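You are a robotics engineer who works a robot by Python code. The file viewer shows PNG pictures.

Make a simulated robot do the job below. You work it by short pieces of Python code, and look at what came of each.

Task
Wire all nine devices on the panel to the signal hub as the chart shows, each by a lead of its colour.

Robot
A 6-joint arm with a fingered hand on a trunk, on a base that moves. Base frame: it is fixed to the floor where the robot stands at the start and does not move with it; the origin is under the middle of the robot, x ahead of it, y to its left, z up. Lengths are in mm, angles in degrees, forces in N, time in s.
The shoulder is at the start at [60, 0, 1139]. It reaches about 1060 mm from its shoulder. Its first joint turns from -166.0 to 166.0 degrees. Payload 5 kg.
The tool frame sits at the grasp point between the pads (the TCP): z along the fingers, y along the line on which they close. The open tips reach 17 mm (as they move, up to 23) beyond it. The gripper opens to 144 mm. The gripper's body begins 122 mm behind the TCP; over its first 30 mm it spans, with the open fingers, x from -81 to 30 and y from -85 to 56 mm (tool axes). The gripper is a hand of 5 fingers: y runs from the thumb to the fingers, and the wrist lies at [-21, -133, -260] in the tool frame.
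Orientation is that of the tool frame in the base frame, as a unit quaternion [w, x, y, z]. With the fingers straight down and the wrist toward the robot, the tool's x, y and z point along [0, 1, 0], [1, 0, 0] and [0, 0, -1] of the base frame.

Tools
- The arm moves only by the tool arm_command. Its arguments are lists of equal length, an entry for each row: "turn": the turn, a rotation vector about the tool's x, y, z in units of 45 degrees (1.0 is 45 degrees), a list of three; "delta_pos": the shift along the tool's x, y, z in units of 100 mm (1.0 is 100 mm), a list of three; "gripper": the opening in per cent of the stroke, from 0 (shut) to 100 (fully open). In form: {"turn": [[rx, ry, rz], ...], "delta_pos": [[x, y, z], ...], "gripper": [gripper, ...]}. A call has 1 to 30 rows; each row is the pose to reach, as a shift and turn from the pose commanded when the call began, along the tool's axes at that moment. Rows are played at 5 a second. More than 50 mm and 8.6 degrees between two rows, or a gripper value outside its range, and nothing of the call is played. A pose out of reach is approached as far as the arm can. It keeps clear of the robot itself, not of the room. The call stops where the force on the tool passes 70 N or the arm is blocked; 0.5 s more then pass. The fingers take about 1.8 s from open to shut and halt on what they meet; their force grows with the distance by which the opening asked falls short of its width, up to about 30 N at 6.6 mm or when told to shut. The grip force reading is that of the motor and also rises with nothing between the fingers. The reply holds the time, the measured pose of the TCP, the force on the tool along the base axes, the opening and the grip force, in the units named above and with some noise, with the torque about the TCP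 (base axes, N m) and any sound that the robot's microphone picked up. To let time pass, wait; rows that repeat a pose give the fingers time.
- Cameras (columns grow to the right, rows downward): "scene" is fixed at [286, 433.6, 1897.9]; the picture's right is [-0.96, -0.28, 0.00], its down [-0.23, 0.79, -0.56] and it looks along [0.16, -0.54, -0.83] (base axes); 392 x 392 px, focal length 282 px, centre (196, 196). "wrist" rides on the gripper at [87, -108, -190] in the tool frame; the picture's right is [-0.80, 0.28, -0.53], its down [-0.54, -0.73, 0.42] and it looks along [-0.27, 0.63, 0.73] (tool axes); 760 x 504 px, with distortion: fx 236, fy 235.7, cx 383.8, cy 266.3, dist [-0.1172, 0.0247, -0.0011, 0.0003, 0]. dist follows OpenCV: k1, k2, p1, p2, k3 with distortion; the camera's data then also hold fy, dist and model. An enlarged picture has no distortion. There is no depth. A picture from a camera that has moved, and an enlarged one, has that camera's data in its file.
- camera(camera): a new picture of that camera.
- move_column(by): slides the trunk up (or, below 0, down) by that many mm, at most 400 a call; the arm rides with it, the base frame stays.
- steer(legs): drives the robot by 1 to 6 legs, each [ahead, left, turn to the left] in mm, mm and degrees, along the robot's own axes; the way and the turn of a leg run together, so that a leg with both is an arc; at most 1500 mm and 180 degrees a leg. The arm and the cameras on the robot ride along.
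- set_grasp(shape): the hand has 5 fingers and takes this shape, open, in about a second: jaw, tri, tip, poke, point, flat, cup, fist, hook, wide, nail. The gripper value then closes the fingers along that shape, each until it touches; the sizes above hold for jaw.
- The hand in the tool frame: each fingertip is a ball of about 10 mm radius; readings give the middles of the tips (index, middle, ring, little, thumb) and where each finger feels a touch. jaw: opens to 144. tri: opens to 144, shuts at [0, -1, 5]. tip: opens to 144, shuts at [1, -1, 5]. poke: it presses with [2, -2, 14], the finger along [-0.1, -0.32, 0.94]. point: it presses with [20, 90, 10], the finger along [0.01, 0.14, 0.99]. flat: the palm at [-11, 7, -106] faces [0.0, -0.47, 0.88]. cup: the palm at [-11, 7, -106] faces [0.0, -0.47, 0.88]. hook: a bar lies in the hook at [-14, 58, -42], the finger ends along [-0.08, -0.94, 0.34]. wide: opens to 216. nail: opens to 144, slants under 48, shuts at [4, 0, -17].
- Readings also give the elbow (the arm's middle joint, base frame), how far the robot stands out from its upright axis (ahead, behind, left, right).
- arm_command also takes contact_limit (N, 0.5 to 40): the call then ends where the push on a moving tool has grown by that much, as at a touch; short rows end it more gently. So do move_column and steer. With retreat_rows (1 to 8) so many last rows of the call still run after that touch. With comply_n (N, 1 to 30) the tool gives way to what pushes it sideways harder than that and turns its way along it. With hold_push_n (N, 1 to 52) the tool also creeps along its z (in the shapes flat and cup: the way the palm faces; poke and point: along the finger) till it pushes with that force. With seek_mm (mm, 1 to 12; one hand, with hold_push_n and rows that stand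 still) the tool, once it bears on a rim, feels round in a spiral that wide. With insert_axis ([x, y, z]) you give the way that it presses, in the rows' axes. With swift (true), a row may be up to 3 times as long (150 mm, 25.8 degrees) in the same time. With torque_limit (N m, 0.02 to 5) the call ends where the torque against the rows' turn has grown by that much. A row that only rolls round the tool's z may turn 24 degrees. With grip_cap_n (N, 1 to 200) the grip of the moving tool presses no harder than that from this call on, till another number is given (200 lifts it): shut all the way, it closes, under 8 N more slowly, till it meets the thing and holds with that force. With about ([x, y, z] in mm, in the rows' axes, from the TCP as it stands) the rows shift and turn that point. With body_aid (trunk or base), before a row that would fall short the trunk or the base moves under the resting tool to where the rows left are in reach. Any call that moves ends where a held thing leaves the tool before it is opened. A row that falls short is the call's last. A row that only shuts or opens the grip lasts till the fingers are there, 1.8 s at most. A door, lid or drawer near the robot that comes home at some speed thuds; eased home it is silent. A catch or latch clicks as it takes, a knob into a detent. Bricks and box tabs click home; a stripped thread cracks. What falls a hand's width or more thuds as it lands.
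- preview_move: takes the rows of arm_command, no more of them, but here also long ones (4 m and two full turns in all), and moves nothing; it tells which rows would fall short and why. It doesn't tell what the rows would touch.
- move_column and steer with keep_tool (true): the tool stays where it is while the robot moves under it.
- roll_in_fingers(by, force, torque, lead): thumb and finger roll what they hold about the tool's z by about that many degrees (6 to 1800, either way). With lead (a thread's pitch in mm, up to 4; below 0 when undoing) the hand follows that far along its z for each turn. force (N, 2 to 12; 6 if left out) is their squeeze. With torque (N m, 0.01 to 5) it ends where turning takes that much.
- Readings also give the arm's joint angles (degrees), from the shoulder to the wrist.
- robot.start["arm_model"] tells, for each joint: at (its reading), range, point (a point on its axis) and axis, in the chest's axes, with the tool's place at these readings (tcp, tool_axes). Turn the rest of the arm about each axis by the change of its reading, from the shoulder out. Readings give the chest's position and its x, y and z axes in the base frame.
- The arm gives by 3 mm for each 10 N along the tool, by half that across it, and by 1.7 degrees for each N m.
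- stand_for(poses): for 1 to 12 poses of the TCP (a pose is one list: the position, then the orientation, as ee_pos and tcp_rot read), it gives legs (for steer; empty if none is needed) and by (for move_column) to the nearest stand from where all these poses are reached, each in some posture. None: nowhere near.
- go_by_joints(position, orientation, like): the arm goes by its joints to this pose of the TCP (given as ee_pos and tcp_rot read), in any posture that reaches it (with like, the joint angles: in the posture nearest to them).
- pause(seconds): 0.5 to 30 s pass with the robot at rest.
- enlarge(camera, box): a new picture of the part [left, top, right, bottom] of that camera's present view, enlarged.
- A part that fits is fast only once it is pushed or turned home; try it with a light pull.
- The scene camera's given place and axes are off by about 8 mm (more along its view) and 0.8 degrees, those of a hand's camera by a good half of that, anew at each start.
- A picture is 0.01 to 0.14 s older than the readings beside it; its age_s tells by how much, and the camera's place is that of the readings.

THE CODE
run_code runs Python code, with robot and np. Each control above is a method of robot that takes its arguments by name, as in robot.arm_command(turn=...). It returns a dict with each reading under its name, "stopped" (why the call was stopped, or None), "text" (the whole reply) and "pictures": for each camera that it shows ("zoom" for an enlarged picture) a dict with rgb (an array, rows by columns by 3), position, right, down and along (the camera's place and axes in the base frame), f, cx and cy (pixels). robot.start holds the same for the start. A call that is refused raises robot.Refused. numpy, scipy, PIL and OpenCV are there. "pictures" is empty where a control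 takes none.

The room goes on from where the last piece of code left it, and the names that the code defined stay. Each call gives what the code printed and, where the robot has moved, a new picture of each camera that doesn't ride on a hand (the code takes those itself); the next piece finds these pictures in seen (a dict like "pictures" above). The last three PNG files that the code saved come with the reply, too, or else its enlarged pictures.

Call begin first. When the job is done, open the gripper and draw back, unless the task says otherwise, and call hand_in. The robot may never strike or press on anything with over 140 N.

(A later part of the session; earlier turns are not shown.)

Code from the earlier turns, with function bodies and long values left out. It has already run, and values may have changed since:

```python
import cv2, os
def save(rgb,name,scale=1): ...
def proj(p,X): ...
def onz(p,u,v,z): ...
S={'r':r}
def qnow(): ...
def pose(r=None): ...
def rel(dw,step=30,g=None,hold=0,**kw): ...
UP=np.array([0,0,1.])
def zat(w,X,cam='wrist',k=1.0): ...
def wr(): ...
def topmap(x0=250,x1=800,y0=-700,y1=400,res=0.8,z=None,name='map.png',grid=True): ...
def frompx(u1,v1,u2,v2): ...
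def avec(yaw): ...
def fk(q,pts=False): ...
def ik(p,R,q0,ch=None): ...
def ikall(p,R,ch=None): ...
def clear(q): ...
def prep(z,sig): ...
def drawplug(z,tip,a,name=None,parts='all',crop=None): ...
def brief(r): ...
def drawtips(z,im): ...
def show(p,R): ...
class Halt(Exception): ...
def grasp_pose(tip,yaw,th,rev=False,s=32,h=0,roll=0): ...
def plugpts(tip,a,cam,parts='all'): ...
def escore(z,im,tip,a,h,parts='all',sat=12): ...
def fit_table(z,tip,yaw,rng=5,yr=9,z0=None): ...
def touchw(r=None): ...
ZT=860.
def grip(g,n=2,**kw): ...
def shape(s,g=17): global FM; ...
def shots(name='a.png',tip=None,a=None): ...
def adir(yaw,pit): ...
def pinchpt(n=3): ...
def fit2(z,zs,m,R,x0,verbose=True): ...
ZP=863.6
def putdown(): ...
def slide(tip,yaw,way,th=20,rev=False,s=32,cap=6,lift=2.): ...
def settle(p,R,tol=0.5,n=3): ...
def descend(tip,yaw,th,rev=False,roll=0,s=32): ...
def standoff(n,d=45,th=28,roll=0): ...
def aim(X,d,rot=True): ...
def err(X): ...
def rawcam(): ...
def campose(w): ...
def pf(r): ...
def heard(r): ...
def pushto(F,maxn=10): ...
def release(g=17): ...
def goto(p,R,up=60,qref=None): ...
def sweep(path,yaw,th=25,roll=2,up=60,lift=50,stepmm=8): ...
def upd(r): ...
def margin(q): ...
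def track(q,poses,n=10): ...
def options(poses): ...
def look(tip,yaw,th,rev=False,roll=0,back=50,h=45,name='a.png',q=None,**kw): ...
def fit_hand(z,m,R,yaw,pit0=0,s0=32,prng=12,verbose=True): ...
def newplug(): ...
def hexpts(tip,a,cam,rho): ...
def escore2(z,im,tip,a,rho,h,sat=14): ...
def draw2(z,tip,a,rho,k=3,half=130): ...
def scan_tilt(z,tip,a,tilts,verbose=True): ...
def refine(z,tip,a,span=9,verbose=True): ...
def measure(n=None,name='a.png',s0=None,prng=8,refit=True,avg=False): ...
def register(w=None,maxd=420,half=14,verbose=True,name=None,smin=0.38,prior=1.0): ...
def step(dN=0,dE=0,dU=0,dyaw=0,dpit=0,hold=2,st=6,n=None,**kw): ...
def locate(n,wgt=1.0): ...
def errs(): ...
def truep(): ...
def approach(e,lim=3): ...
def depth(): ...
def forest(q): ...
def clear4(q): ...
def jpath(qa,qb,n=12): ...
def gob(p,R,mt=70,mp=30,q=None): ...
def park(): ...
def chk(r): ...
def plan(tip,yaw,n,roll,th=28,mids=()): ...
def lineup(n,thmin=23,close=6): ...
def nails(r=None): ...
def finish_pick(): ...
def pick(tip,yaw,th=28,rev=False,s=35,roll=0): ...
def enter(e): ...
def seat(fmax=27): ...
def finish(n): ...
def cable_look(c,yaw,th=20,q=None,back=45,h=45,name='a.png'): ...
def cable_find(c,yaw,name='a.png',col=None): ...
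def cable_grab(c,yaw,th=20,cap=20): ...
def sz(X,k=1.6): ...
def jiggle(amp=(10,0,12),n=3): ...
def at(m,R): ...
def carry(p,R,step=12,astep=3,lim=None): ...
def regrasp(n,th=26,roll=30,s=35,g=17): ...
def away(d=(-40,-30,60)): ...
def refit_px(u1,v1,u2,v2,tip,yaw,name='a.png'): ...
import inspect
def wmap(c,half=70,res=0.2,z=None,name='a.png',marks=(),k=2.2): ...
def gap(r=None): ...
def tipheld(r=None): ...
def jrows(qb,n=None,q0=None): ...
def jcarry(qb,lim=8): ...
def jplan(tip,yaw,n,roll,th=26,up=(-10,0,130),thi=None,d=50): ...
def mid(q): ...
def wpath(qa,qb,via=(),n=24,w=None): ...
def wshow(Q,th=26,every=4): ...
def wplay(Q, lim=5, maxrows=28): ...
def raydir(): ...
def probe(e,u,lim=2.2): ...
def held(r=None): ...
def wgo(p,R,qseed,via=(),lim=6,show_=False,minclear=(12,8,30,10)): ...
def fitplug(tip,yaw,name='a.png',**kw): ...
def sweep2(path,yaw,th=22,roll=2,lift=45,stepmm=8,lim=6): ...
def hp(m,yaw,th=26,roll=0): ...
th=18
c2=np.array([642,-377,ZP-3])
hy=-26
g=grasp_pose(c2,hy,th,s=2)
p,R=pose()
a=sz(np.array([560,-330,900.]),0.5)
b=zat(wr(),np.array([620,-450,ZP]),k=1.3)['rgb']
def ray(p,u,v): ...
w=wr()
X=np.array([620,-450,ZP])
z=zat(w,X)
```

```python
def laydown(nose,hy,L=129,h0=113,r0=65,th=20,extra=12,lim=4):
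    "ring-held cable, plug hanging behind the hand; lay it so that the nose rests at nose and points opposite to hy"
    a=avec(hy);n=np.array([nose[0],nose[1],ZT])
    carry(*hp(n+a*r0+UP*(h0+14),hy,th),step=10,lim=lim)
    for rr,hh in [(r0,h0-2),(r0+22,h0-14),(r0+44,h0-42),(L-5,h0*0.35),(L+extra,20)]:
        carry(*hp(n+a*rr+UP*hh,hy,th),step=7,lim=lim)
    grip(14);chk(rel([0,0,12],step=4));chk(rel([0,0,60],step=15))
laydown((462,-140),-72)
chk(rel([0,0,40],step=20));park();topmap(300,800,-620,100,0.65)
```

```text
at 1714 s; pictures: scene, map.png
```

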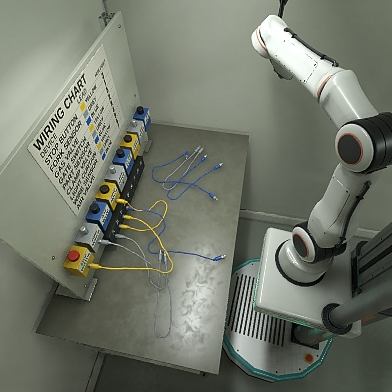

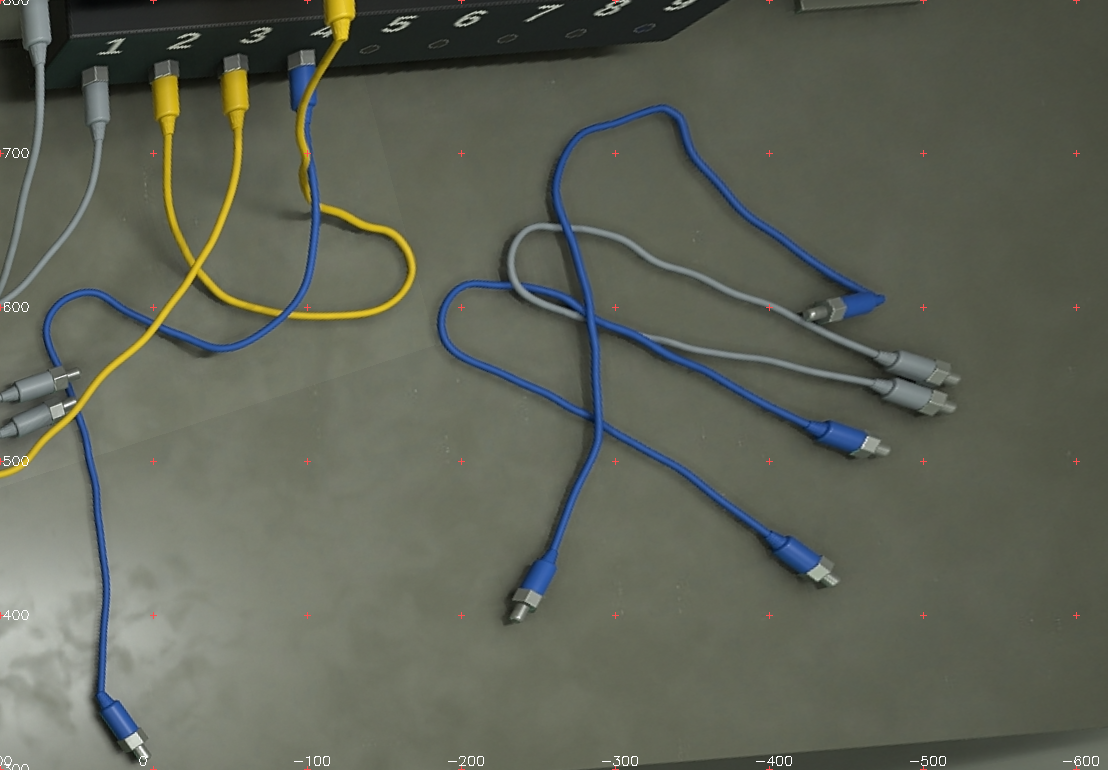

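```python
tip,yaw=frompx(514,622,554,553);print(tip,yaw);grip(17)
g=grasp_pose(tip,yaw,26,s=36);so=standoff(5,52,26,32)
for q0 in ikall(*g):
    qa=ik(g[0]+np.array([0,10,70]),g[1],q0)[0]
    for qb in ikall(*so):
        print('from',np.round(q0),'to',np.round(qb))
        Q=wpath(qa,qb,[(470,-170,975),(570,-140,965)],n=24);wshow(Q,26,4)
```

```text
[ 394.77 -233.56  863.6 ] 149.8986954344003
from [  46.   47.   89. -122.  -96.   97.] to [ 14.  22. 114.  -8.  25.  81.]
[  45   39   92 -119 -102  103] [ 426 -242  941] yaw 149 pitch 0 roll 0 (70, 196, 182, 171) 45
[  53   27  114 -100  -81   99] [ 449 -204  959] yaw 111 pitch 1 roll -8 (87, 224, 225, 160) 33
[ 50  13 134 -82 -60  95] [ 474 -169  975] yaw 82 pitch 4 roll -8 (103, 210, 329, 138) 13
[ 39   8 140 -63 -39  92] [ 519 -155  970] yaw 61 pitch 5 roll -4 (100, 174, 378, 114) 7
[ 26   8 138 -45 -17  88] [ 565 -142  966] yaw 44 pitch 5 roll 2 (95, 139, 399, 65) 9
[ 17  13 128 -26   4  84] [ 608 -128  951] yaw 24 pitch 4 roll 14 (77, 109, 425, 35) 19
[ 14  22 114  -8  25  81] [ 650 -114  935] yaw 4 pitch 0 roll 32 (54, 76, 435, 22) 33
min [ 54  76 182  22] 6.548270879576336
from [  46.   47.   89.    0.   96. -141.] to [ 14.  22. 114.  -8.  25.  81.]
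[  45   39   91   -2  102 -141] [ 426 -242  941] yaw 149 pitch 0 roll 0 (70, 196, 182, 171) 31
[  37   33   96   -3   89 -104] [ 449 -204  959] yaw 132 pitch 3 roll 20 (81, 167, 255, 127) 51
[ 31  25 101  -4  76 -67] [ 474 -169  975] yaw 110 pitch -2 roll 33 (93, 160, 323, 104) 46
[ 26  23 104  -5  64 -30] [ 519 -155  970] yaw 84 pitch -11 roll 35 (88, 121, 364, 102) 43
[ 22  20 108  -6  51   7] [ 565 -142  966] yaw 56 pitch -13 roll 30 (87, 101, 385, 66) 39
[ 18  20 112  -7  38  44] [ 608 -128  951] yaw 29 pitch -8 roll 28 (73, 97, 413, 39) 35
[ 14  22 114  -8  25  81] [ 650 -114  935] yaw 4 pitch 0 roll 32 (54, 76, 435, 22) 33
min [ 54  76 182  22] 31.302988820054196
at 1715 s; pictures: scene
```

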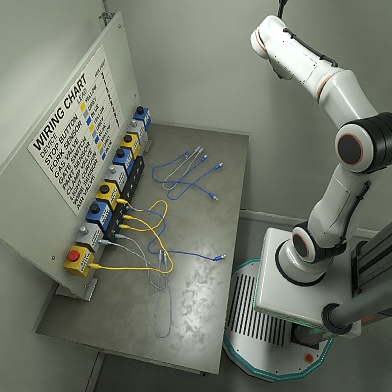

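```python
t2,y2=look(tip,yaw,26,q=np.array([46,47,89,0,96,-141.]))
```

```text
look [ 394.77 -233.56  863.6 ] 149.9 -> [ 396.01 -227.93  863.6 ] 147.5 0.62 [  44.7   48.5   79.2   -4.   105.6 -140.3]
at 1725 s; pictures: scene, a.png
```

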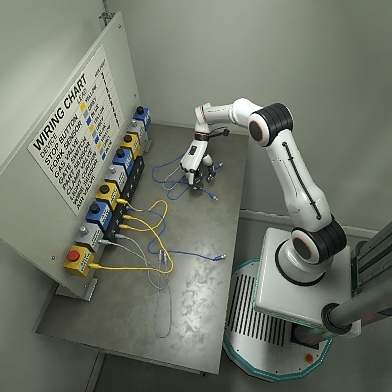

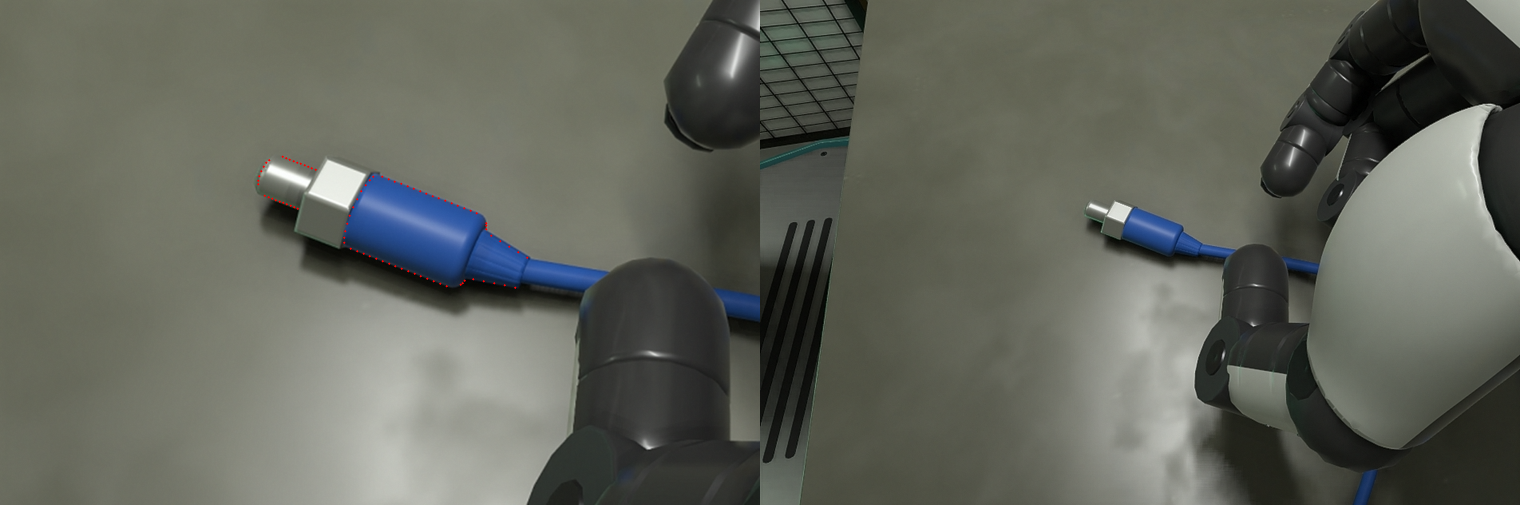

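```python
pick(t2,y2,26,s=36)
g=grasp_pose(t2,y2,26,s=36);p,R=pose();carry(g[0]+np.array([0,10,70]),R,step=8,lim=4);brief(S['r'])
qb=ik(*so,np.array([14,22,114,-8,25,81.]))[0]
Q=wpath(qnow(),qb,[(450,-140,975),(560,-128,965)],n=24);print(np.min([clear4(q) for q in Q],0),min(margin(q) for q in Q))
wplay(Q[:17],lim=3);brief(S['r']);save(wr()['rgb'],'a.png');topmap(300,800,-620,100,0.75)
```

```text
STOPPED: stopped in row 12: the force on the tool changed by as much as was asked; the commanded po
tips above table 11.9 xy err [-0.31  0.12] touch [[-2.7, 15.8, -6.9], None, None, None, [-1.9, -15.0, -6.7]] [[435.3, -234.3, 860.2], [418.1, -259.9, 860.4]] [-0.2, 0.1, 1.4]
down 11.7 2.06 [[-3.2, 15.8, -7.6], None, None, None, [-2.6, -19.6, -7.3]]
{'ee_pos': [422.8, -245.2, 855.3], 'contact_force': [1.0, -0.2, 2.8], 'mean force': [0.29, -0.17, 2.6], 'gripper_width': 9.3, 'gripper_force': 3.5, 'touch': [[0.9, 5.5, -12.7], None, None, None, [2.9, -10.5, -14.1]]} tips [4.2, 13.1, -16.0] [2.3, -17.9, -17.8] []
{'ee_pos': [421.7, -245.9, 863.3], 'contact_force': [0.1, -0.5, 0.0], 'mean force': [0.07, -0.01, -0.36], 'gripper_width': 6.5, 'gripper_force': 13.5, 'touch': [[4.0, 5.0, -14.3], None, None, None, [4.2, -8.1, -14.8]]} tips [4.5, 12.0, -16.5] [3.6, -16.1, -18.1] []
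{'ee_pos': [424.0, -235.5, 923.7], 'contact_force': [0.9, 0.5, 0.2], 'mean force': None, 'gripper_width': 6.5, 'gripper_force': 13.8, 'touch': [[4.1, 5.3, -14.0], None, None, None, [3.9, -7.9, -14.8]]} tips [4.5, 12.0, -16.5] [3.6, -16.1, -18.1] []
[ 54  76 186  22] 32.56492852891844
q [ 21.3  18.  110.7  -5.2  49.9   8.1]
{'ee_pos': [546.0, -122.8, 951.4], 'contact_force': [-0.9, -0.1, -1.1], 'mean force': None, 'gripper_width': 5.2, 'gripper_force': 13.0, 'touch': [[4.7, 5.7, -14.2], None, None, None, [4.6, -7.5, -13.8]]} tips [4.8, 12.5, -14.7] [3.8, -16.0, -17.3] []
at 1751 s; pictures: scene, a.png, map.png
```

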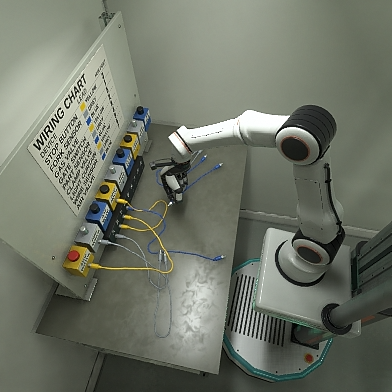

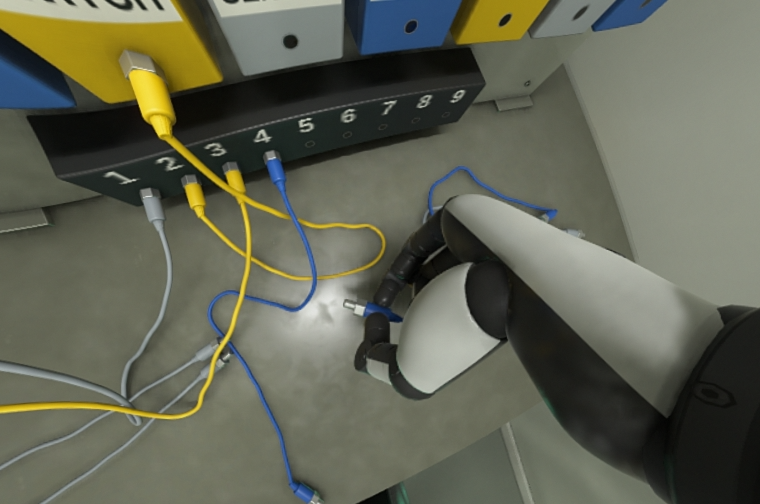

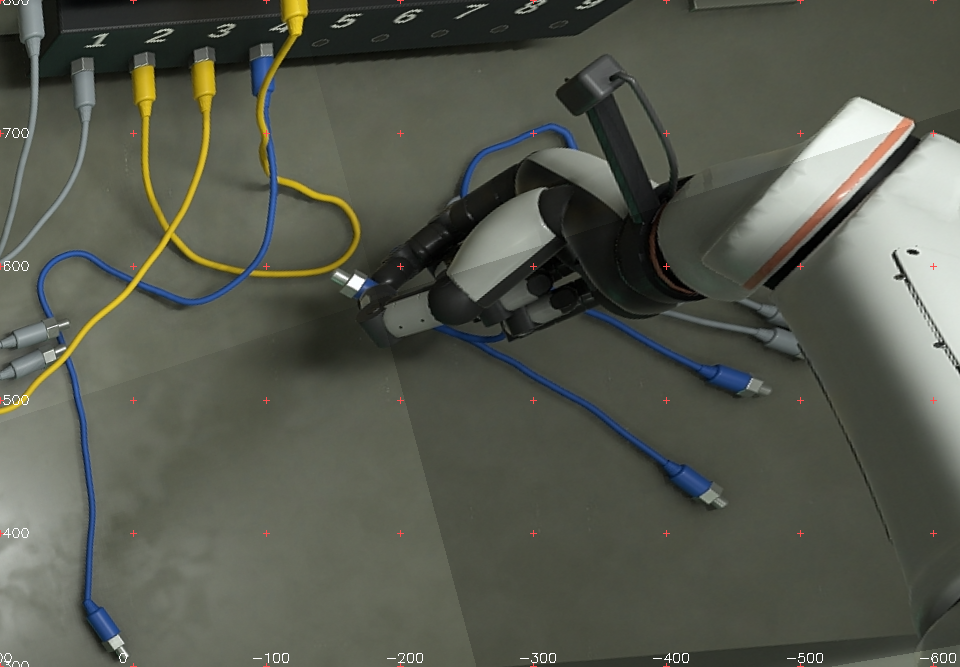

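```python
def seat(fmax=36):
    r=grip(0,2,grip_cap_n=30);snap=None;log=[];wig=[(-0.7,0.4),(0.7,-0.7),(-0.7,-0.3),(0.3,0.9),(0.6,-0.5),(-0.2,0.2)];k=0;fpk=0
    for i in range(30):
        f=pf(r);dn=2.5 if f[0]<9 else 1.4 if f[0]<16 else 1.0;dE=dU=0
        if f[0]>15: dE,dU=wig[k%6];k+=1
        r=step(dN=dn,dE=dE+np.clip(0.12*f[1],-.5,.5),dU=dU+np.clip(0.12*f[2],-.5,.5),st=0.7,hold=2);f=pf(r);d=depth()
        log.append(f"{d:.1f}:{f[0]:.0f}({f[1]:.0f},{f[2]:.0f})"+(str(heard(r)) if heard(r) else ''))
        if snap is None:
            fpk=max(fpk,f[0])
            if any('snap' in h or 'click' in h for h in heard(r)): snap=i
        if r['stopped'] or f[0]>fmax or d>21 or (snap is not None and f[0]>max(20,fpk+5)): break
    print(' '.join(log));measure(None,None,refit=False);i1=S['im']
    if snap is None:
        pushto(1);save(i1,'a.png',0.7);raise Halt('no snap')
    pushto(-3.5,maxn=12);fp=pf(S['r']);dp=depth();measure(None,None,refit=False);i2=S['im']
    pushto(max(17,fpk*0.8));d2=depth();pushto(1);print('pull',fp,'depth',round(dp,1),'re-pushed',round(d2,1),'rest',round(depth(),1))
    S['seatim']=np.hstack([i1[:,:800],i2[:,:800]])
wplay(np.vstack([qnow()[None],Q[17:]]),lim=4);brief(S['r'])
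e=lineup(5)
```

```text
q [ 14.1  22.  114.5  -8.4  25.1  81.6]
{'ee_pos': [653.2, -105.0, 919.2], 'contact_force': [-1.2, -0.3, -0.4], 'mean force': None, 'gripper_width': 5.2, 'gripper_force': 13.3, 'touch': [[4.7, 4.4, -14.9], None, None, None, [4.4, -8.2, -14.4]]} tips [4.8, 12.5, -14.7] [3.8, -16.0, -17.3] []
tilt scan -5:0.43 -2:0.43 1:0.47 4:0.50 7:0.49 10:0.46 13:0.43
tip tool [33.29 -3.21  3.3 ] lean 22.7 skew -3.6 s 34.2 grip 5.1 13.8
register ['part', 'clamp', 5, 6, 7, 8, 9] shift [ 0.15 -0.52  0.73] sd [0.18 0.14 0.11] res 0.07
tip-socket (in,right,up,yaw,pitch) [-52.16  -1.02   1.16  -1.18   4.43]
register ['part', 'clamp', 5, 6, 7, 8, 9] shift [ 0.34 -0.19 -1.1 ] sd [0.14 0.12 0.12] res 0.06
rel change [ 0.32  0.72 -0.06]
tip-socket (in,right,up,yaw,pitch) [-28.16   0.27  -0.05  -0.37   1.31]
tilt scan -8:0.44 -5:0.47 -2:0.51 1:0.54 4:0.53 7:0.49 10:0.45
tip tool [33.69 -2.82  3.14] lean 22.2 skew -2.7 s 34.4 grip 5.2 13.4
tip-socket (in,right,up,yaw,pitch) [-5.73  0.45  0.12  0.59  1.44]
lean 23.7 (54, 30, 437)
at 1761 s; pictures: scene, a.png
```

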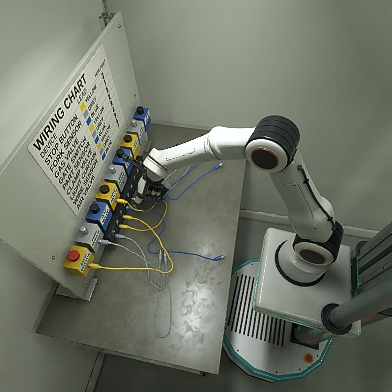

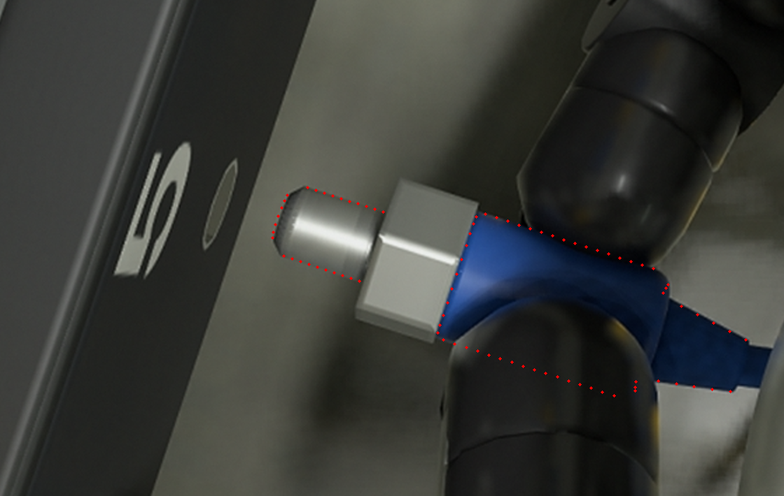

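```python
d=probe(e,0.5)
if d>2.2 and pf(S['r'])[0]<2.8: finish(5)
```

```text
STOPPED: stopped in row 13: the force on the tool changed by as much as was asked; the commanded po
depth 2.4 force [ 0.59 -0.3  -0.19] 5.2 13.0
6.2:2(0,-1) 6.9:4(-1,-0) 7.9:6(-0,0) 9.1:8(0,-1) 12.2:10(-2,-0) 13.7:9(-1,0)['heard: snap'] 14.2:13(-1,2) 14.3:17(-2,1) 16.2:17(2,1) 16.3:17(-1,3) 16.4:20(-1,3) 17.1:21(-0,2)
pull [-2.89  2.25 -3.55] depth 16.1 re-pushed 17.2 rest 16.7
done 5 {1, 2, 3, 'fork', 4, 5, 'stop', 'gate'}
at 1800 s; pictures: scene, b.png
```

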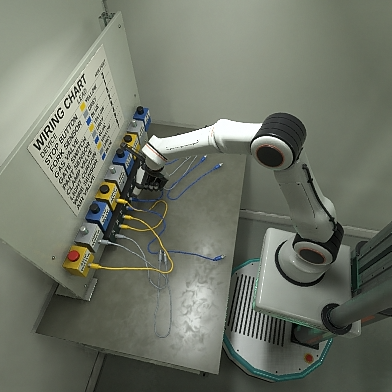

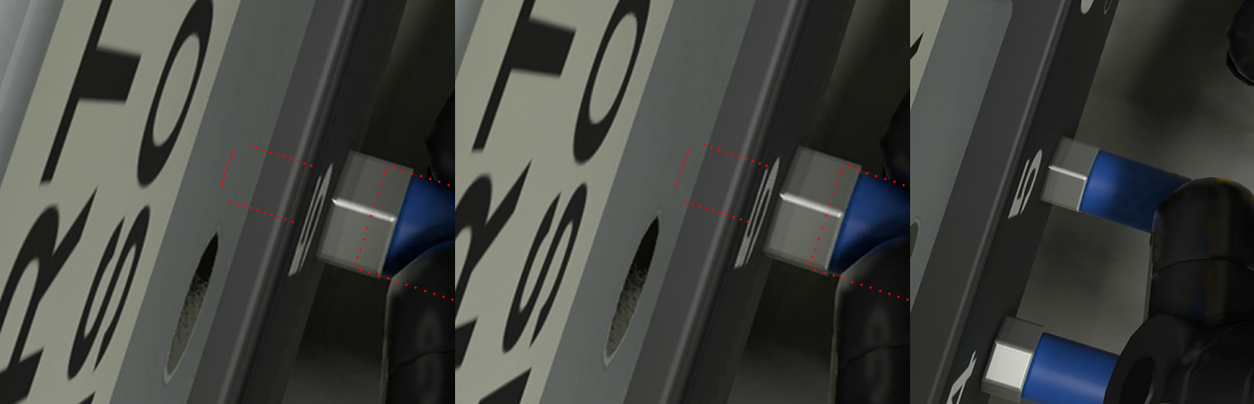

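```python
away((-40,-50,50));topmap(280,800,-620,150,0.65)
```

```text
at 1809 s; pictures: scene, map.png
```

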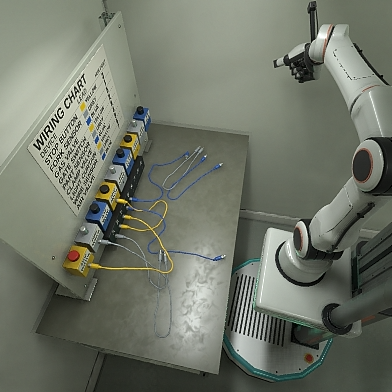

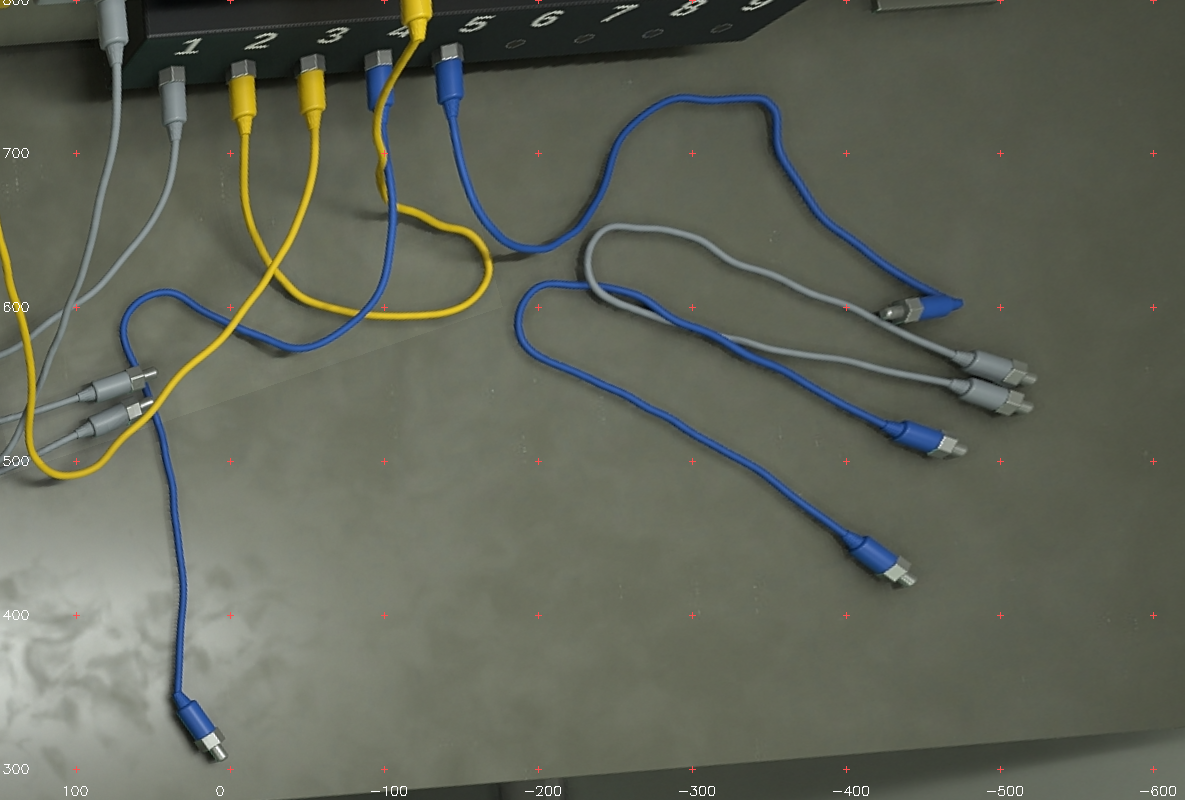

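```python
th=18;cb=np.array([647,-403,ZP-3]);hy=55
g=grasp_pose(cb,hy,th,s=2);e1=hp((500,-290,1000),-25,20)
best_=None
for qa in ikall(*g):
    print(np.round(qa),track(qa,[g,(g[0]+np.array([-25,-25,110]),g[1])]))
    for qb_ in ikall(*e1): print('   ->',np.round(qb_))
grip(13)
c2,hy2=cable_look(cb,hy,th,q=[q for q in ikall(*g) if q[4]<0][0])
```

```text
[ 44.  45.  92.  64.  24. -71.] (np.float64(0.0), 3, 55, 25, [11, 66, 110], array([ 47.,  34.,  91.,  41.,  34., -54.]))
   -> [ 17.  10. 124. 138. -57. -19.]
   -> [ 17.  10. 124. -73.  57. 131.]
[  44.   45.   92. -104.  -24.  121.] (np.float64(0.0), 2, 29, 25, [11, 66, 110], array([  47.,   34.,   91., -121.,  -34.,  143.]))
   -> [ 17.  10. 124. 138. -57. -19.]
   -> [ 17.  10. 124. -73.  57. 131.]
via [ 476.08 -569.14 1380.88]
cable [ 648.15 -403.8   859.6 ] 55.0 71.2
at 1816 s; pictures: scene, a.png
```

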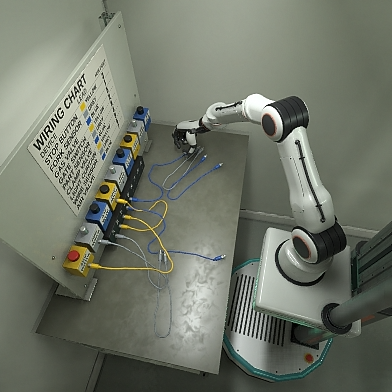

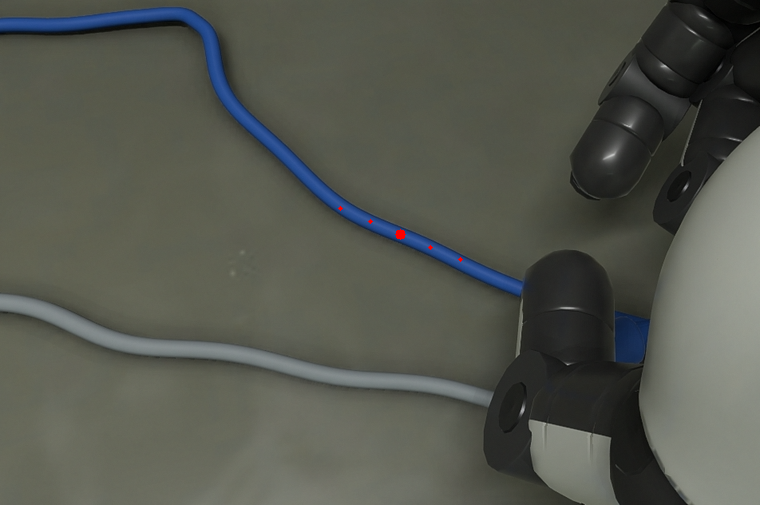

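```python
cable_grab(c2,hy2,th=th)
p,R=pose();carry(p+np.array([-8,-10,50]),R,step=6,lim=3);p,R=pose();carry(p+np.array([-15,0,85]),R,step=8,lim=3);brief(S['r'])
save(wr()['rgb'],'a.png');save(sz(np.array([600,-430,900.]),1.1),'b.png')
```

```text
STOPPED: stopped in row 12: the force on the tool changed by as much as was asked; the commanded po
tips above table 12.4 xy err [-0.87 -0.07] touch [None, None, None, None, [-2.5, -11.9, -6.6]] [None, [635.1, -400.6, 860.7]] [-0.5, 0.4, 2.2]
{'ee_pos': [646.8, -404.4, 860.9], 'contact_force': [0.0, -0.9, -1.2], 'mean force': None, 'gripper_width': 0.0, 'gripper_force': 9.4, 'touch': None} tips [4.9, 6.4, -15.3] [2.6, -10.9, -18.0] []
{'ee_pos': [624.7, -411.8, 995.9], 'contact_force': [0.4, -0.9, -0.7], 'mean force': None, 'gripper_width': 0.0, 'gripper_force': 9.1, 'touch': None} tips [4.9, 6.4, -15.3] [2.6, -10.9, -18.0] []
at 1834 s; pictures: scene, a.png, b.png
```

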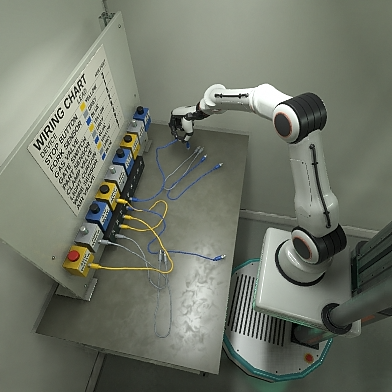

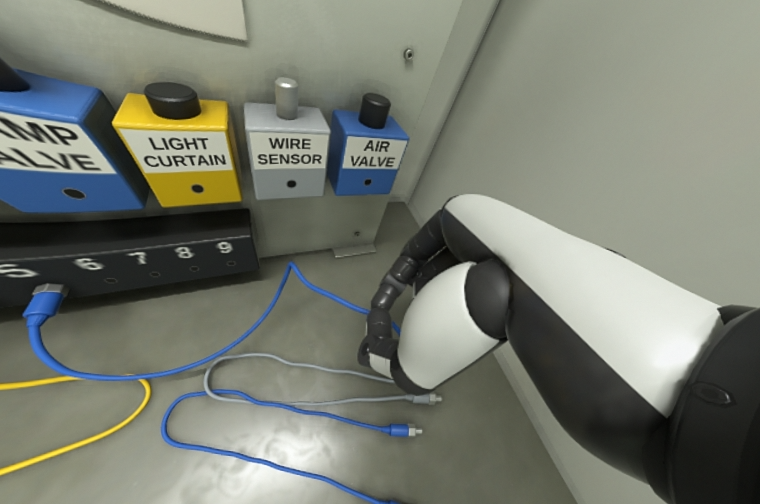

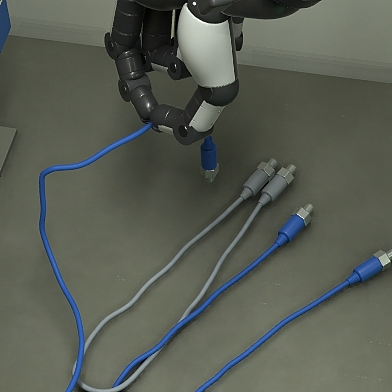

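```python
p,R=pose();carry(p+np.array([0,0,35]),R,step=8,lim=3)
nose=np.array([395,-200]);hy=-25
pe,Re=hp((*(nose+avec(hy)[:2]*60),1040),hy,20)
wgo(pe,Re,np.array([17,10,124,-73,57,131.]),via=[(560,-330,1050)],lim=3,show_=True)
save(wr()['rgb'],'a.png');save(sz(np.array([480,-230,900.]),1.8),'b.png')
```

```text
[  46   28   91 -129  -38  155] [ 623 -414 1048] yaw 55 pitch -8 roll 0 (178, 86, 126, 293) 17
[  45   19  105 -121  -25  151] [ 604 -388 1049] yaw 43 pitch -3 roll -2 (179, 117, 161, 266) 21
[  42   12  116 -114  -12  148] [ 584 -362 1049] yaw 32 pitch 0 roll -3 (180, 146, 201, 242) 24
[  37    6  125 -107    1  145] [ 565 -337 1050] yaw 22 pitch 1 roll -4 (180, 170, 243, 222) 22
[ 31   1 132 -99  14 141] [ 543 -314 1048] yaw 13 pitch 2 roll -4 (178, 196, 277, 208) 15
[ 25  -2 136 -92  27 138] [ 519 -292 1046] yaw 4 pitch 1 roll -4 (176, 220, 303, 198) 11
[ 19  -4 137 -85  40 134] [ 496 -269 1044] yaw -4 pitch 0 roll -3 (174, 234, 330, 182) 10
[ 13  -5 137 -77  53 131] [ 473 -247 1042] yaw -14 pitch -2 roll -2 (172, 246, 357, 170) 10
[  9  -4 134 -70  66 127] [ 449 -225 1040] yaw -25 pitch -5 roll 0 (169, 257, 384, 162) 13
min [169  86 126 162] 9.796374733916537
q [  9.   -3.6 133.8 -70.3  65.3 128. ]
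at 1849 s; pictures: scene, a.png, b.png
```

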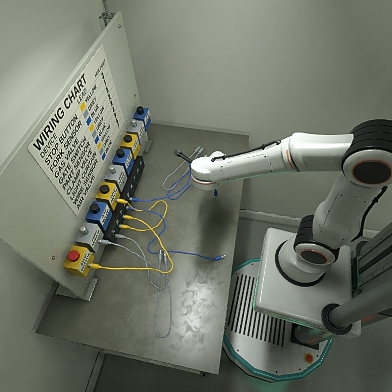

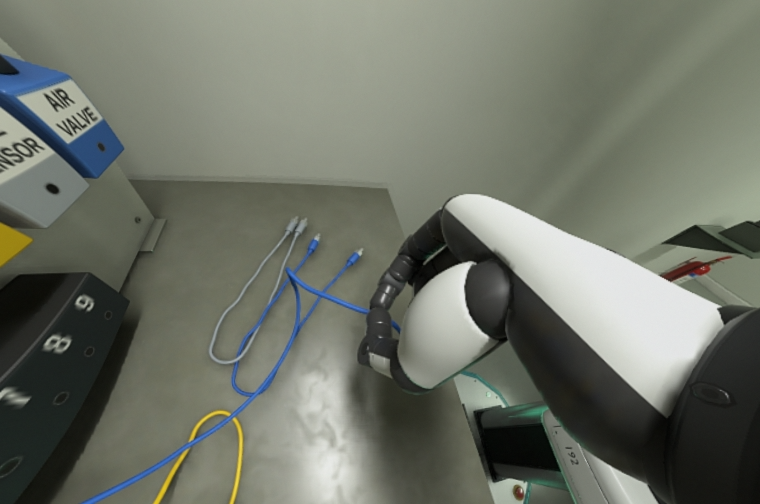

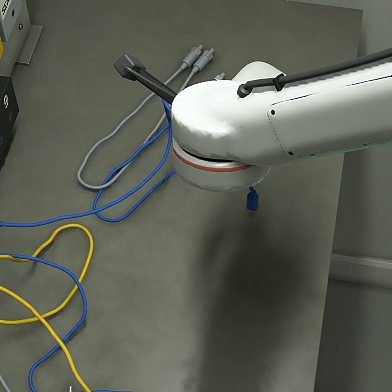

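```python
laydown((420,-175),-35,L=140,h0=132,r0=58,lim=3)
chk(rel([0,0,40],step=20));park();topmap(280,800,-620,150,0.65)
```

```text
at 1871 s; pictures: scene, map.png
```

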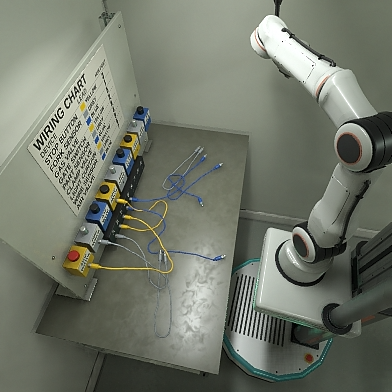

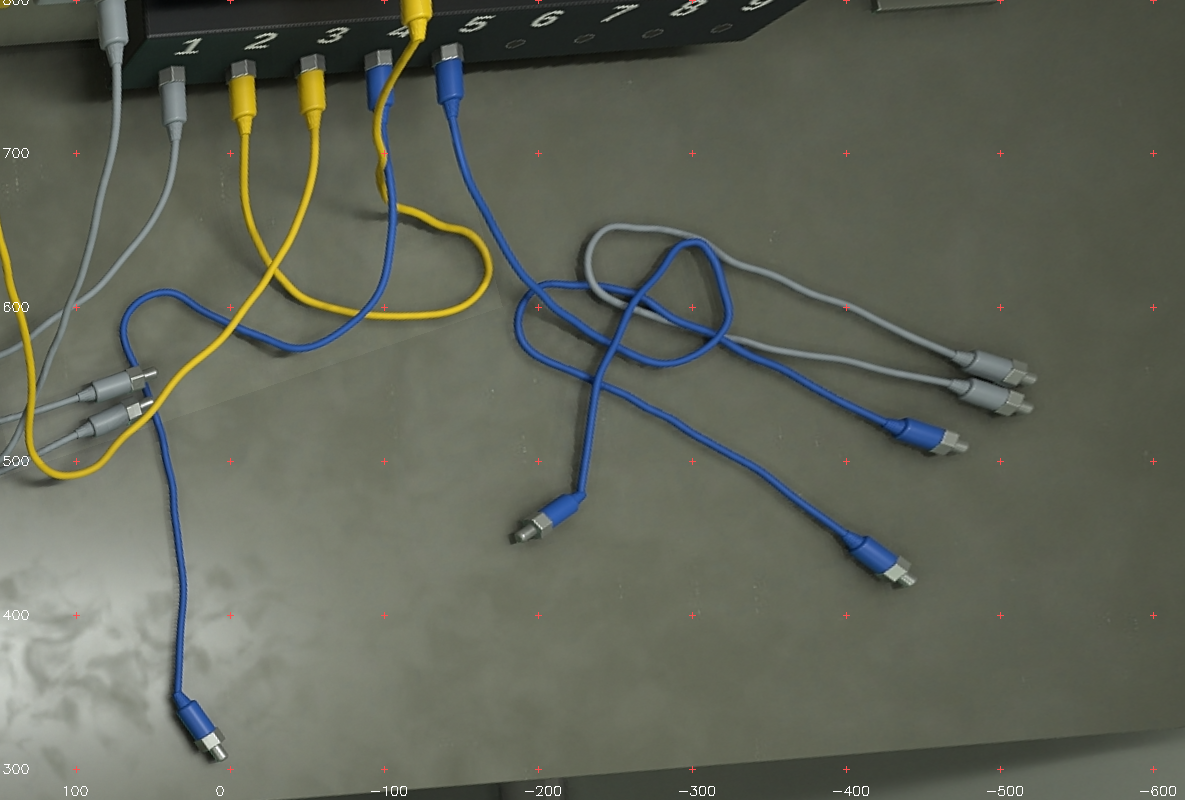

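```python
tip,yaw=frompx(512,540,583,494);print(tip,yaw);grip(17)
g=grasp_pose(tip,yaw,26,s=36);so=standoff('gas',52,24,0)
via=[(510,-200,1030),(560,-110,1100),(590,10,1095)]
for q0 in ikall(*g):
    qa=ik(g[0]+np.array([10,0,80]),g[1],q0)[0]
    for qb in ikall(*so):
        print('from',np.round(q0),'to',np.round(qb))
        if np.abs(qa-qb).max()<270: Q=wpath(qa,qb,via,n=24);wshow(Q,26,4)
```

```text
[ 449.27 -183.22  863.6 ] 122.93869054295548
from [  46.   41.  102. -112.  -76.  100.] to [-22.  15. 111. 146. -68. -15.]
[  46   33  101 -112  -84  109] [ 479 -213  951] yaw 122 pitch 0 roll 0 (80, 169, 212, 113) 46
[ 55  22 127 -69 -81  89] [ 504 -203 1014] yaw 89 pitch 6 roll -26 (126, 198, 273, 157) 20
[ 44   9 149 -26 -78  68] [ 531 -163 1059] yaw 66 pitch 8 roll -37 (161, 184, 381, 121) -2
[ 18   0 156  17 -76  47] [ 558 -113 1097] yaw 53 pitch 6 roll -45 (194, 160, 453, 80) -9
[ -9  -1 153  60 -73  26] [ 575  -48 1097] yaw 42 pitch 4 roll -42 (196, 139, 531, 60) -6
[-25   3 137 103 -70   5] [ 595   15 1090] yaw 26 pitch 4 roll -28 (201, 116, 603, 65) 10
[-22  15 111 146 -68 -15] [ 637   52 1051] yaw 4 pitch -1 roll 0 (181, 76, 633, 18) 18
min [ 80  76 211  18] -9.254908669897247
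from [  46.   41.  102. -112.  -76.  100.] to [-22.  15. 111. -71.  68. 127.]
[  46   33  101 -112  -84  109] [ 479 -213  951] yaw 122 pitch 0 roll 0 (80, 169, 212, 113) 46
[  45   12  120 -105  -58  112] [ 504 -203 1014] yaw 92 pitch -5 roll -2 (144, 173, 293, 151) 27
[ 35  -4 134 -98 -33 115] [ 531 -163 1059] yaw 70 pitch -6 roll -7 (188, 155, 379, 131) 13
[ 20 -13 140 -91  -8 118] [ 558 -113 1097] yaw 54 pitch -3 roll -11 (223, 142, 435, 105) 7
[  2 -13 139 -85  17 121] [ 575  -48 1097] yaw 42 pitch 0 roll -9 (226, 127, 507, 69) 8
[-14  -5 131 -78  43 124] [ 595   15 1090] yaw 27 pitch 1 roll -4 (220, 110, 584, 60) 16
[-22  15 111 -71  68 127] [ 637   52 1051] yaw 4 pitch -1 roll 0 (181, 76, 633, 18) 36
min [ 80  76 212  18] 6.657454673122089
from [  46.   41.  102.   25.   76. -123.] to [-22.  15. 111. 146. -68. -15.]
[  46   33  101   20   84 -119] [ 479 -213  951] yaw 122 pitch 0 roll 0 (80, 169, 212, 113) 46
[  44   12  119   41   58 -102] [ 504 -203 1014] yaw 97 pitch -9 roll -2 (144, 172, 296, 150) 28
[ 35  -4 133  62  33 -84] [ 531 -163 1059] yaw 74 pitch -11 roll -8 (187, 152, 384, 130) 14
[ 20 -13 139  83   8 -67] [ 558 -113 1097] yaw 56 pitch -5 roll -12 (222, 141, 436, 106) 8
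[  2 -13 139 104 -17 -50] [ 575  -48 1097] yaw 42 pitch 0 roll -9 (226, 127, 507, 69) 8
[-14  -5 131 125 -42 -33] [ 595   15 1090] yaw 25 pitch 2 roll -3 (220, 111, 584, 60) 16
[-22  15 111 146 -68 -15] [ 637   52 1051] yaw 4 pitch -1 roll 0 (181, 76, 633, 18) 18
min [ 80  76 212  18] 6.733020131800515
from [  46.   41.  102.   25.   76. -123.] to [-22.  15. 111. -71.  68. 127.]
[  46   33  101   20   84 -119] [ 479 -213  951] yaw 122 pitch 0 roll 0 (80, 169, 212, 113) 46
[ 37  26  96   5  81 -78] [ 504 -203 1014] yaw 107 pitch 0 roll 22 (138, 144, 261, 133) 51
[ 26  19  95 -10  78 -37] [ 531 -163 1059] yaw 88 pitch -10 roll 34 (177, 109, 352, 125) 52
[ 15  12  98 -25  76   4] [ 558 -113 1097] yaw 64 pitch -23 roll 29 (219, 92, 422, 102) 49
[  0   8 104 -41  73  45] [ 575  -48 1097] yaw 40 pitch -27 roll 17 (222, 105, 506, 64) 43
[-13   7 110 -56  70  86] [ 595   15 1090] yaw 19 pitch -18 roll 5 (218, 105, 593, 58) 37
[-22  15 111 -71  68 127] [ 637   52 1051] yaw 4 pitch -1 roll 0 (181, 76, 633, 18) 36
min [ 80  76 212  18] 36.03088894419196
at 1872 s; pictures: scene
```

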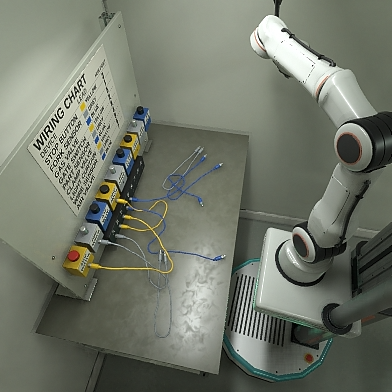

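```python
for roll in (0,8,15,22):
    q=ik(*standoff('gas',-12,24,roll),np.array([-22,15,111,-71,68,127.]))[0];print(roll,clear4(q),np.round(q))
t2,y2=look(tip,yaw,26,q=np.array([46,41,102,25,76,-123.]))
```

```text
0 (181, 12, 633, 14) [-20.  23.  99. -70.  69. 122.]
8 (178, 12, 626, 19) [-17.  21.  99. -60.  63. 119.]
15 (176, 12, 618, 14) [-13.  20. 100. -51.  58. 115.]
22 (174, 12, 609, 7) [-10.  19. 100. -40.  54. 109.]
look [ 449.27 -183.22  863.6 ] 122.9 -> [ 451.17 -180.17  863.6 ] 122.1 0.59 [  47.2   40.8   92.9   18.7   84.6 -119.8]
at 1880 s; pictures: scene, a.png
```

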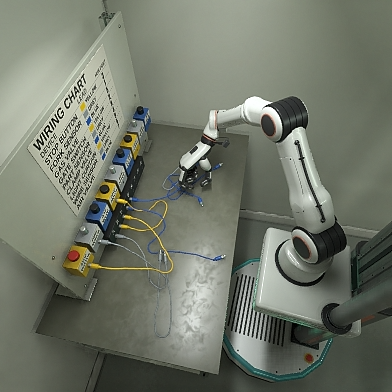

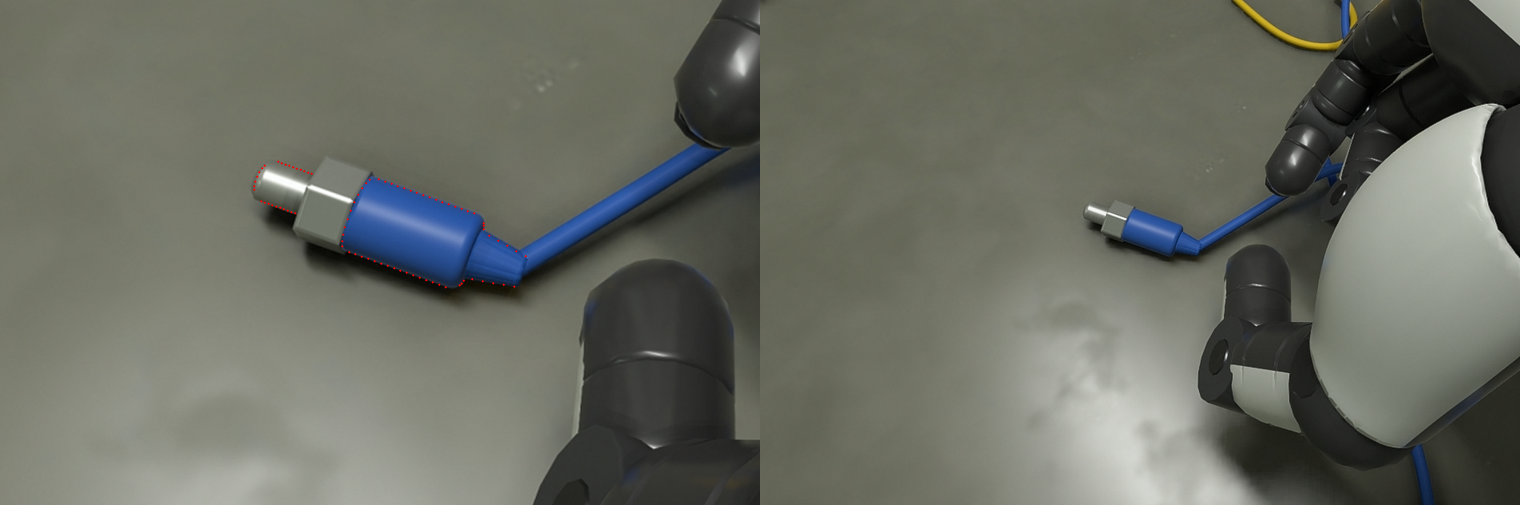

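```python
pick(t2,y2,26,s=36)
g=grasp_pose(t2,y2,26,s=36);p,R=pose();carry(g[0]+np.array([10,0,80]),R,step=8,lim=3);brief(S['r'])
so=standoff('gas',52,24,8);qb=ik(*so,np.array([-19,15,111,-61,63,124.]))[0]
Q=wpath(qnow(),qb,via,n=24);print(np.min([clear4(q) for q in Q],0),min(margin(q) for q in Q))
wplay(Q[:12],lim=3);brief(S['r']);save(wr()['rgb'],'a.png');save(sz(np.array([580,-200,920.]),1.8),'b.png')
```

```text
STOPPED: stopped in row 12: the force on the tool changed by as much as was asked; the commanded po
tips above table 11.8 xy err [0.83 0.09] touch [[-2.1, 15.7, -6.7], None, None, None, [-2.6, -15.4, -6.7]] [[484.5, -202.4, 860.3], [458.5, -219.4, 859.9]] [-0.1, -0.4, 2.0]
down 11.6 1.94 [[-3.6, 16.4, -6.7], None, None, None, [-3.5, -20.6, -6.6]]
{'ee_pos': [468.0, -208.0, 854.9], 'contact_force': [-1.3, 0.5, 3.4], 'mean force': [-0.35, -0.36, 3.5], 'gripper_width': 8.2, 'gripper_force': 6.1, 'touch': [[3.7, 5.0, -14.6], None, None, None, [1.7, -11.4, -12.8]]} tips [5.2, 12.5, -16.3] [4.3, -16.5, -17.5] []
{'ee_pos': [467.5, -206.3, 862.8], 'contact_force': [0.0, -0.1, 0.1], 'mean force': [-0.11, -0.01, -0.26], 'gripper_width': 6.3, 'gripper_force': 13.9, 'touch': [[3.5, 5.7, -14.1], None, None, None, [3.2, -7.6, -15.0]]} tips [5.0, 11.8, -16.2] [3.2, -15.8, -17.7] []
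{'ee_pos': [477.1, -207.7, 934.6], 'contact_force': [-0.2, -0.1, -0.3], 'mean force': None, 'gripper_width': 6.3, 'gripper_force': 13.5, 'touch': [[3.3, 5.5, -13.5], None, None, None, [3.0, -8.0, -14.9]]} tips [5.0, 11.8, -16.2] [3.2, -15.8, -17.7] []
[ 80  76 215  25] 34.878924705047865
q [ 19.6  11.9  99.5 -16.4  72.9  -7.6]
{'ee_pos': [542.8, -123.2, 1074.5], 'contact_force': [0.4, 0.1, -0.7], 'mean force': None, 'gripper_width': 4.8, 'gripper_force': 13.9, 'touch': [[3.8, 5.9, -14.1], None, None, None, [4.0, -7.7, -14.2]]} tips [4.7, 11.7, -14.3] [4.3, -16.3, -18.3] []
at 1907 s; pictures: scene, a.png, b.png
```

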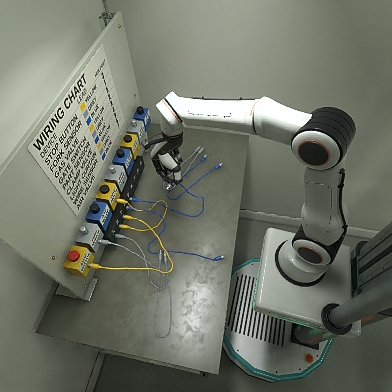

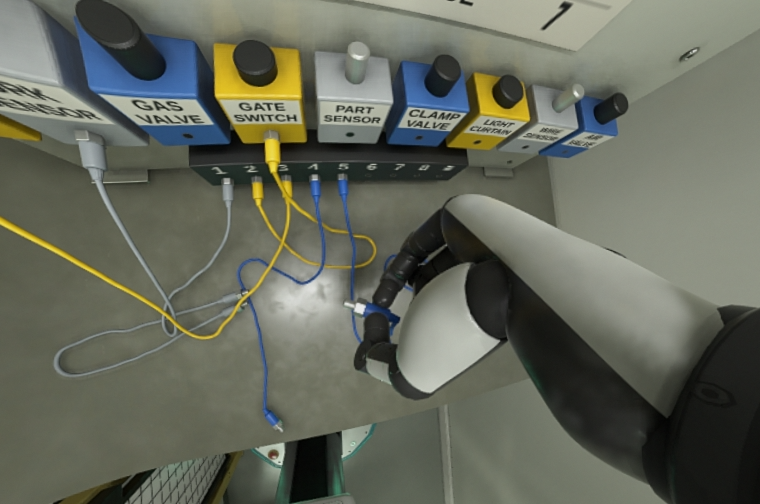

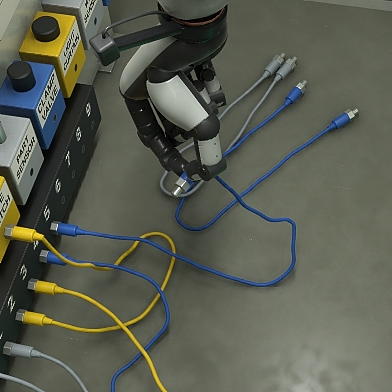

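```python
wplay(np.vstack([qnow()[None],Q[12:]]),lim=3);brief(S['r'])
e=lineup('gas',thmin=13);save(wr()['rgb'],'b.png')
```

```text
q [-18.2  11.8 112.1 -61.5  60.7 124.1]
{'ee_pos': [641.0, 55.0, 1036.3], 'contact_force': [-0.2, -0.1, -0.3], 'mean force': None, 'gripper_width': 5.2, 'gripper_force': 13.5, 'touch': [[3.8, 5.4, -13.9], None, None, None, [4.3, -8.6, -13.0]]} tips [4.7, 11.7, -14.3] [2.8, -15.9, -18.1] []
tilt scan -7:0.45 -4:0.48 -1:0.53 2:0.54 4:0.54 7:0.52 10:0.49
tip tool [33.   -2.79  2.66] lean 21.7 skew -2.3 s 33.8 grip 5.2 14.0
register ['gas', 'part'] shift [ 0.13  0.08 -0.56] sd [0.45 0.29 0.54] res 0.01
tip-socket (in,right,up,yaw,pitch) [-52.48  -2.88   2.09  -2.06   2.65]
register ['gas'] shift [ 0.73  0.05 -0.45] sd [0.49 0.51 0.93] res 0.0
rel change [-1.03  0.25  1.24]
tip-socket (in,right,up,yaw,pitch) [-27.53   0.23  -0.53  -0.37   1.17]
tilt scan -8:0.44 -5:0.47 -2:0.50 0:0.52 3:0.51 6:0.50 9:0.45
tip tool [33.29 -2.47  2.64] lean 21.5 skew -1.8 s 34.0 grip 5.2 13.2
tip-socket (in,right,up,yaw,pitch) [-5.75  0.34  0.07  0.19  1.23]
lean 22.9 (178, 26, 627)
at 1922 s; pictures: scene, a.png, b.png
```

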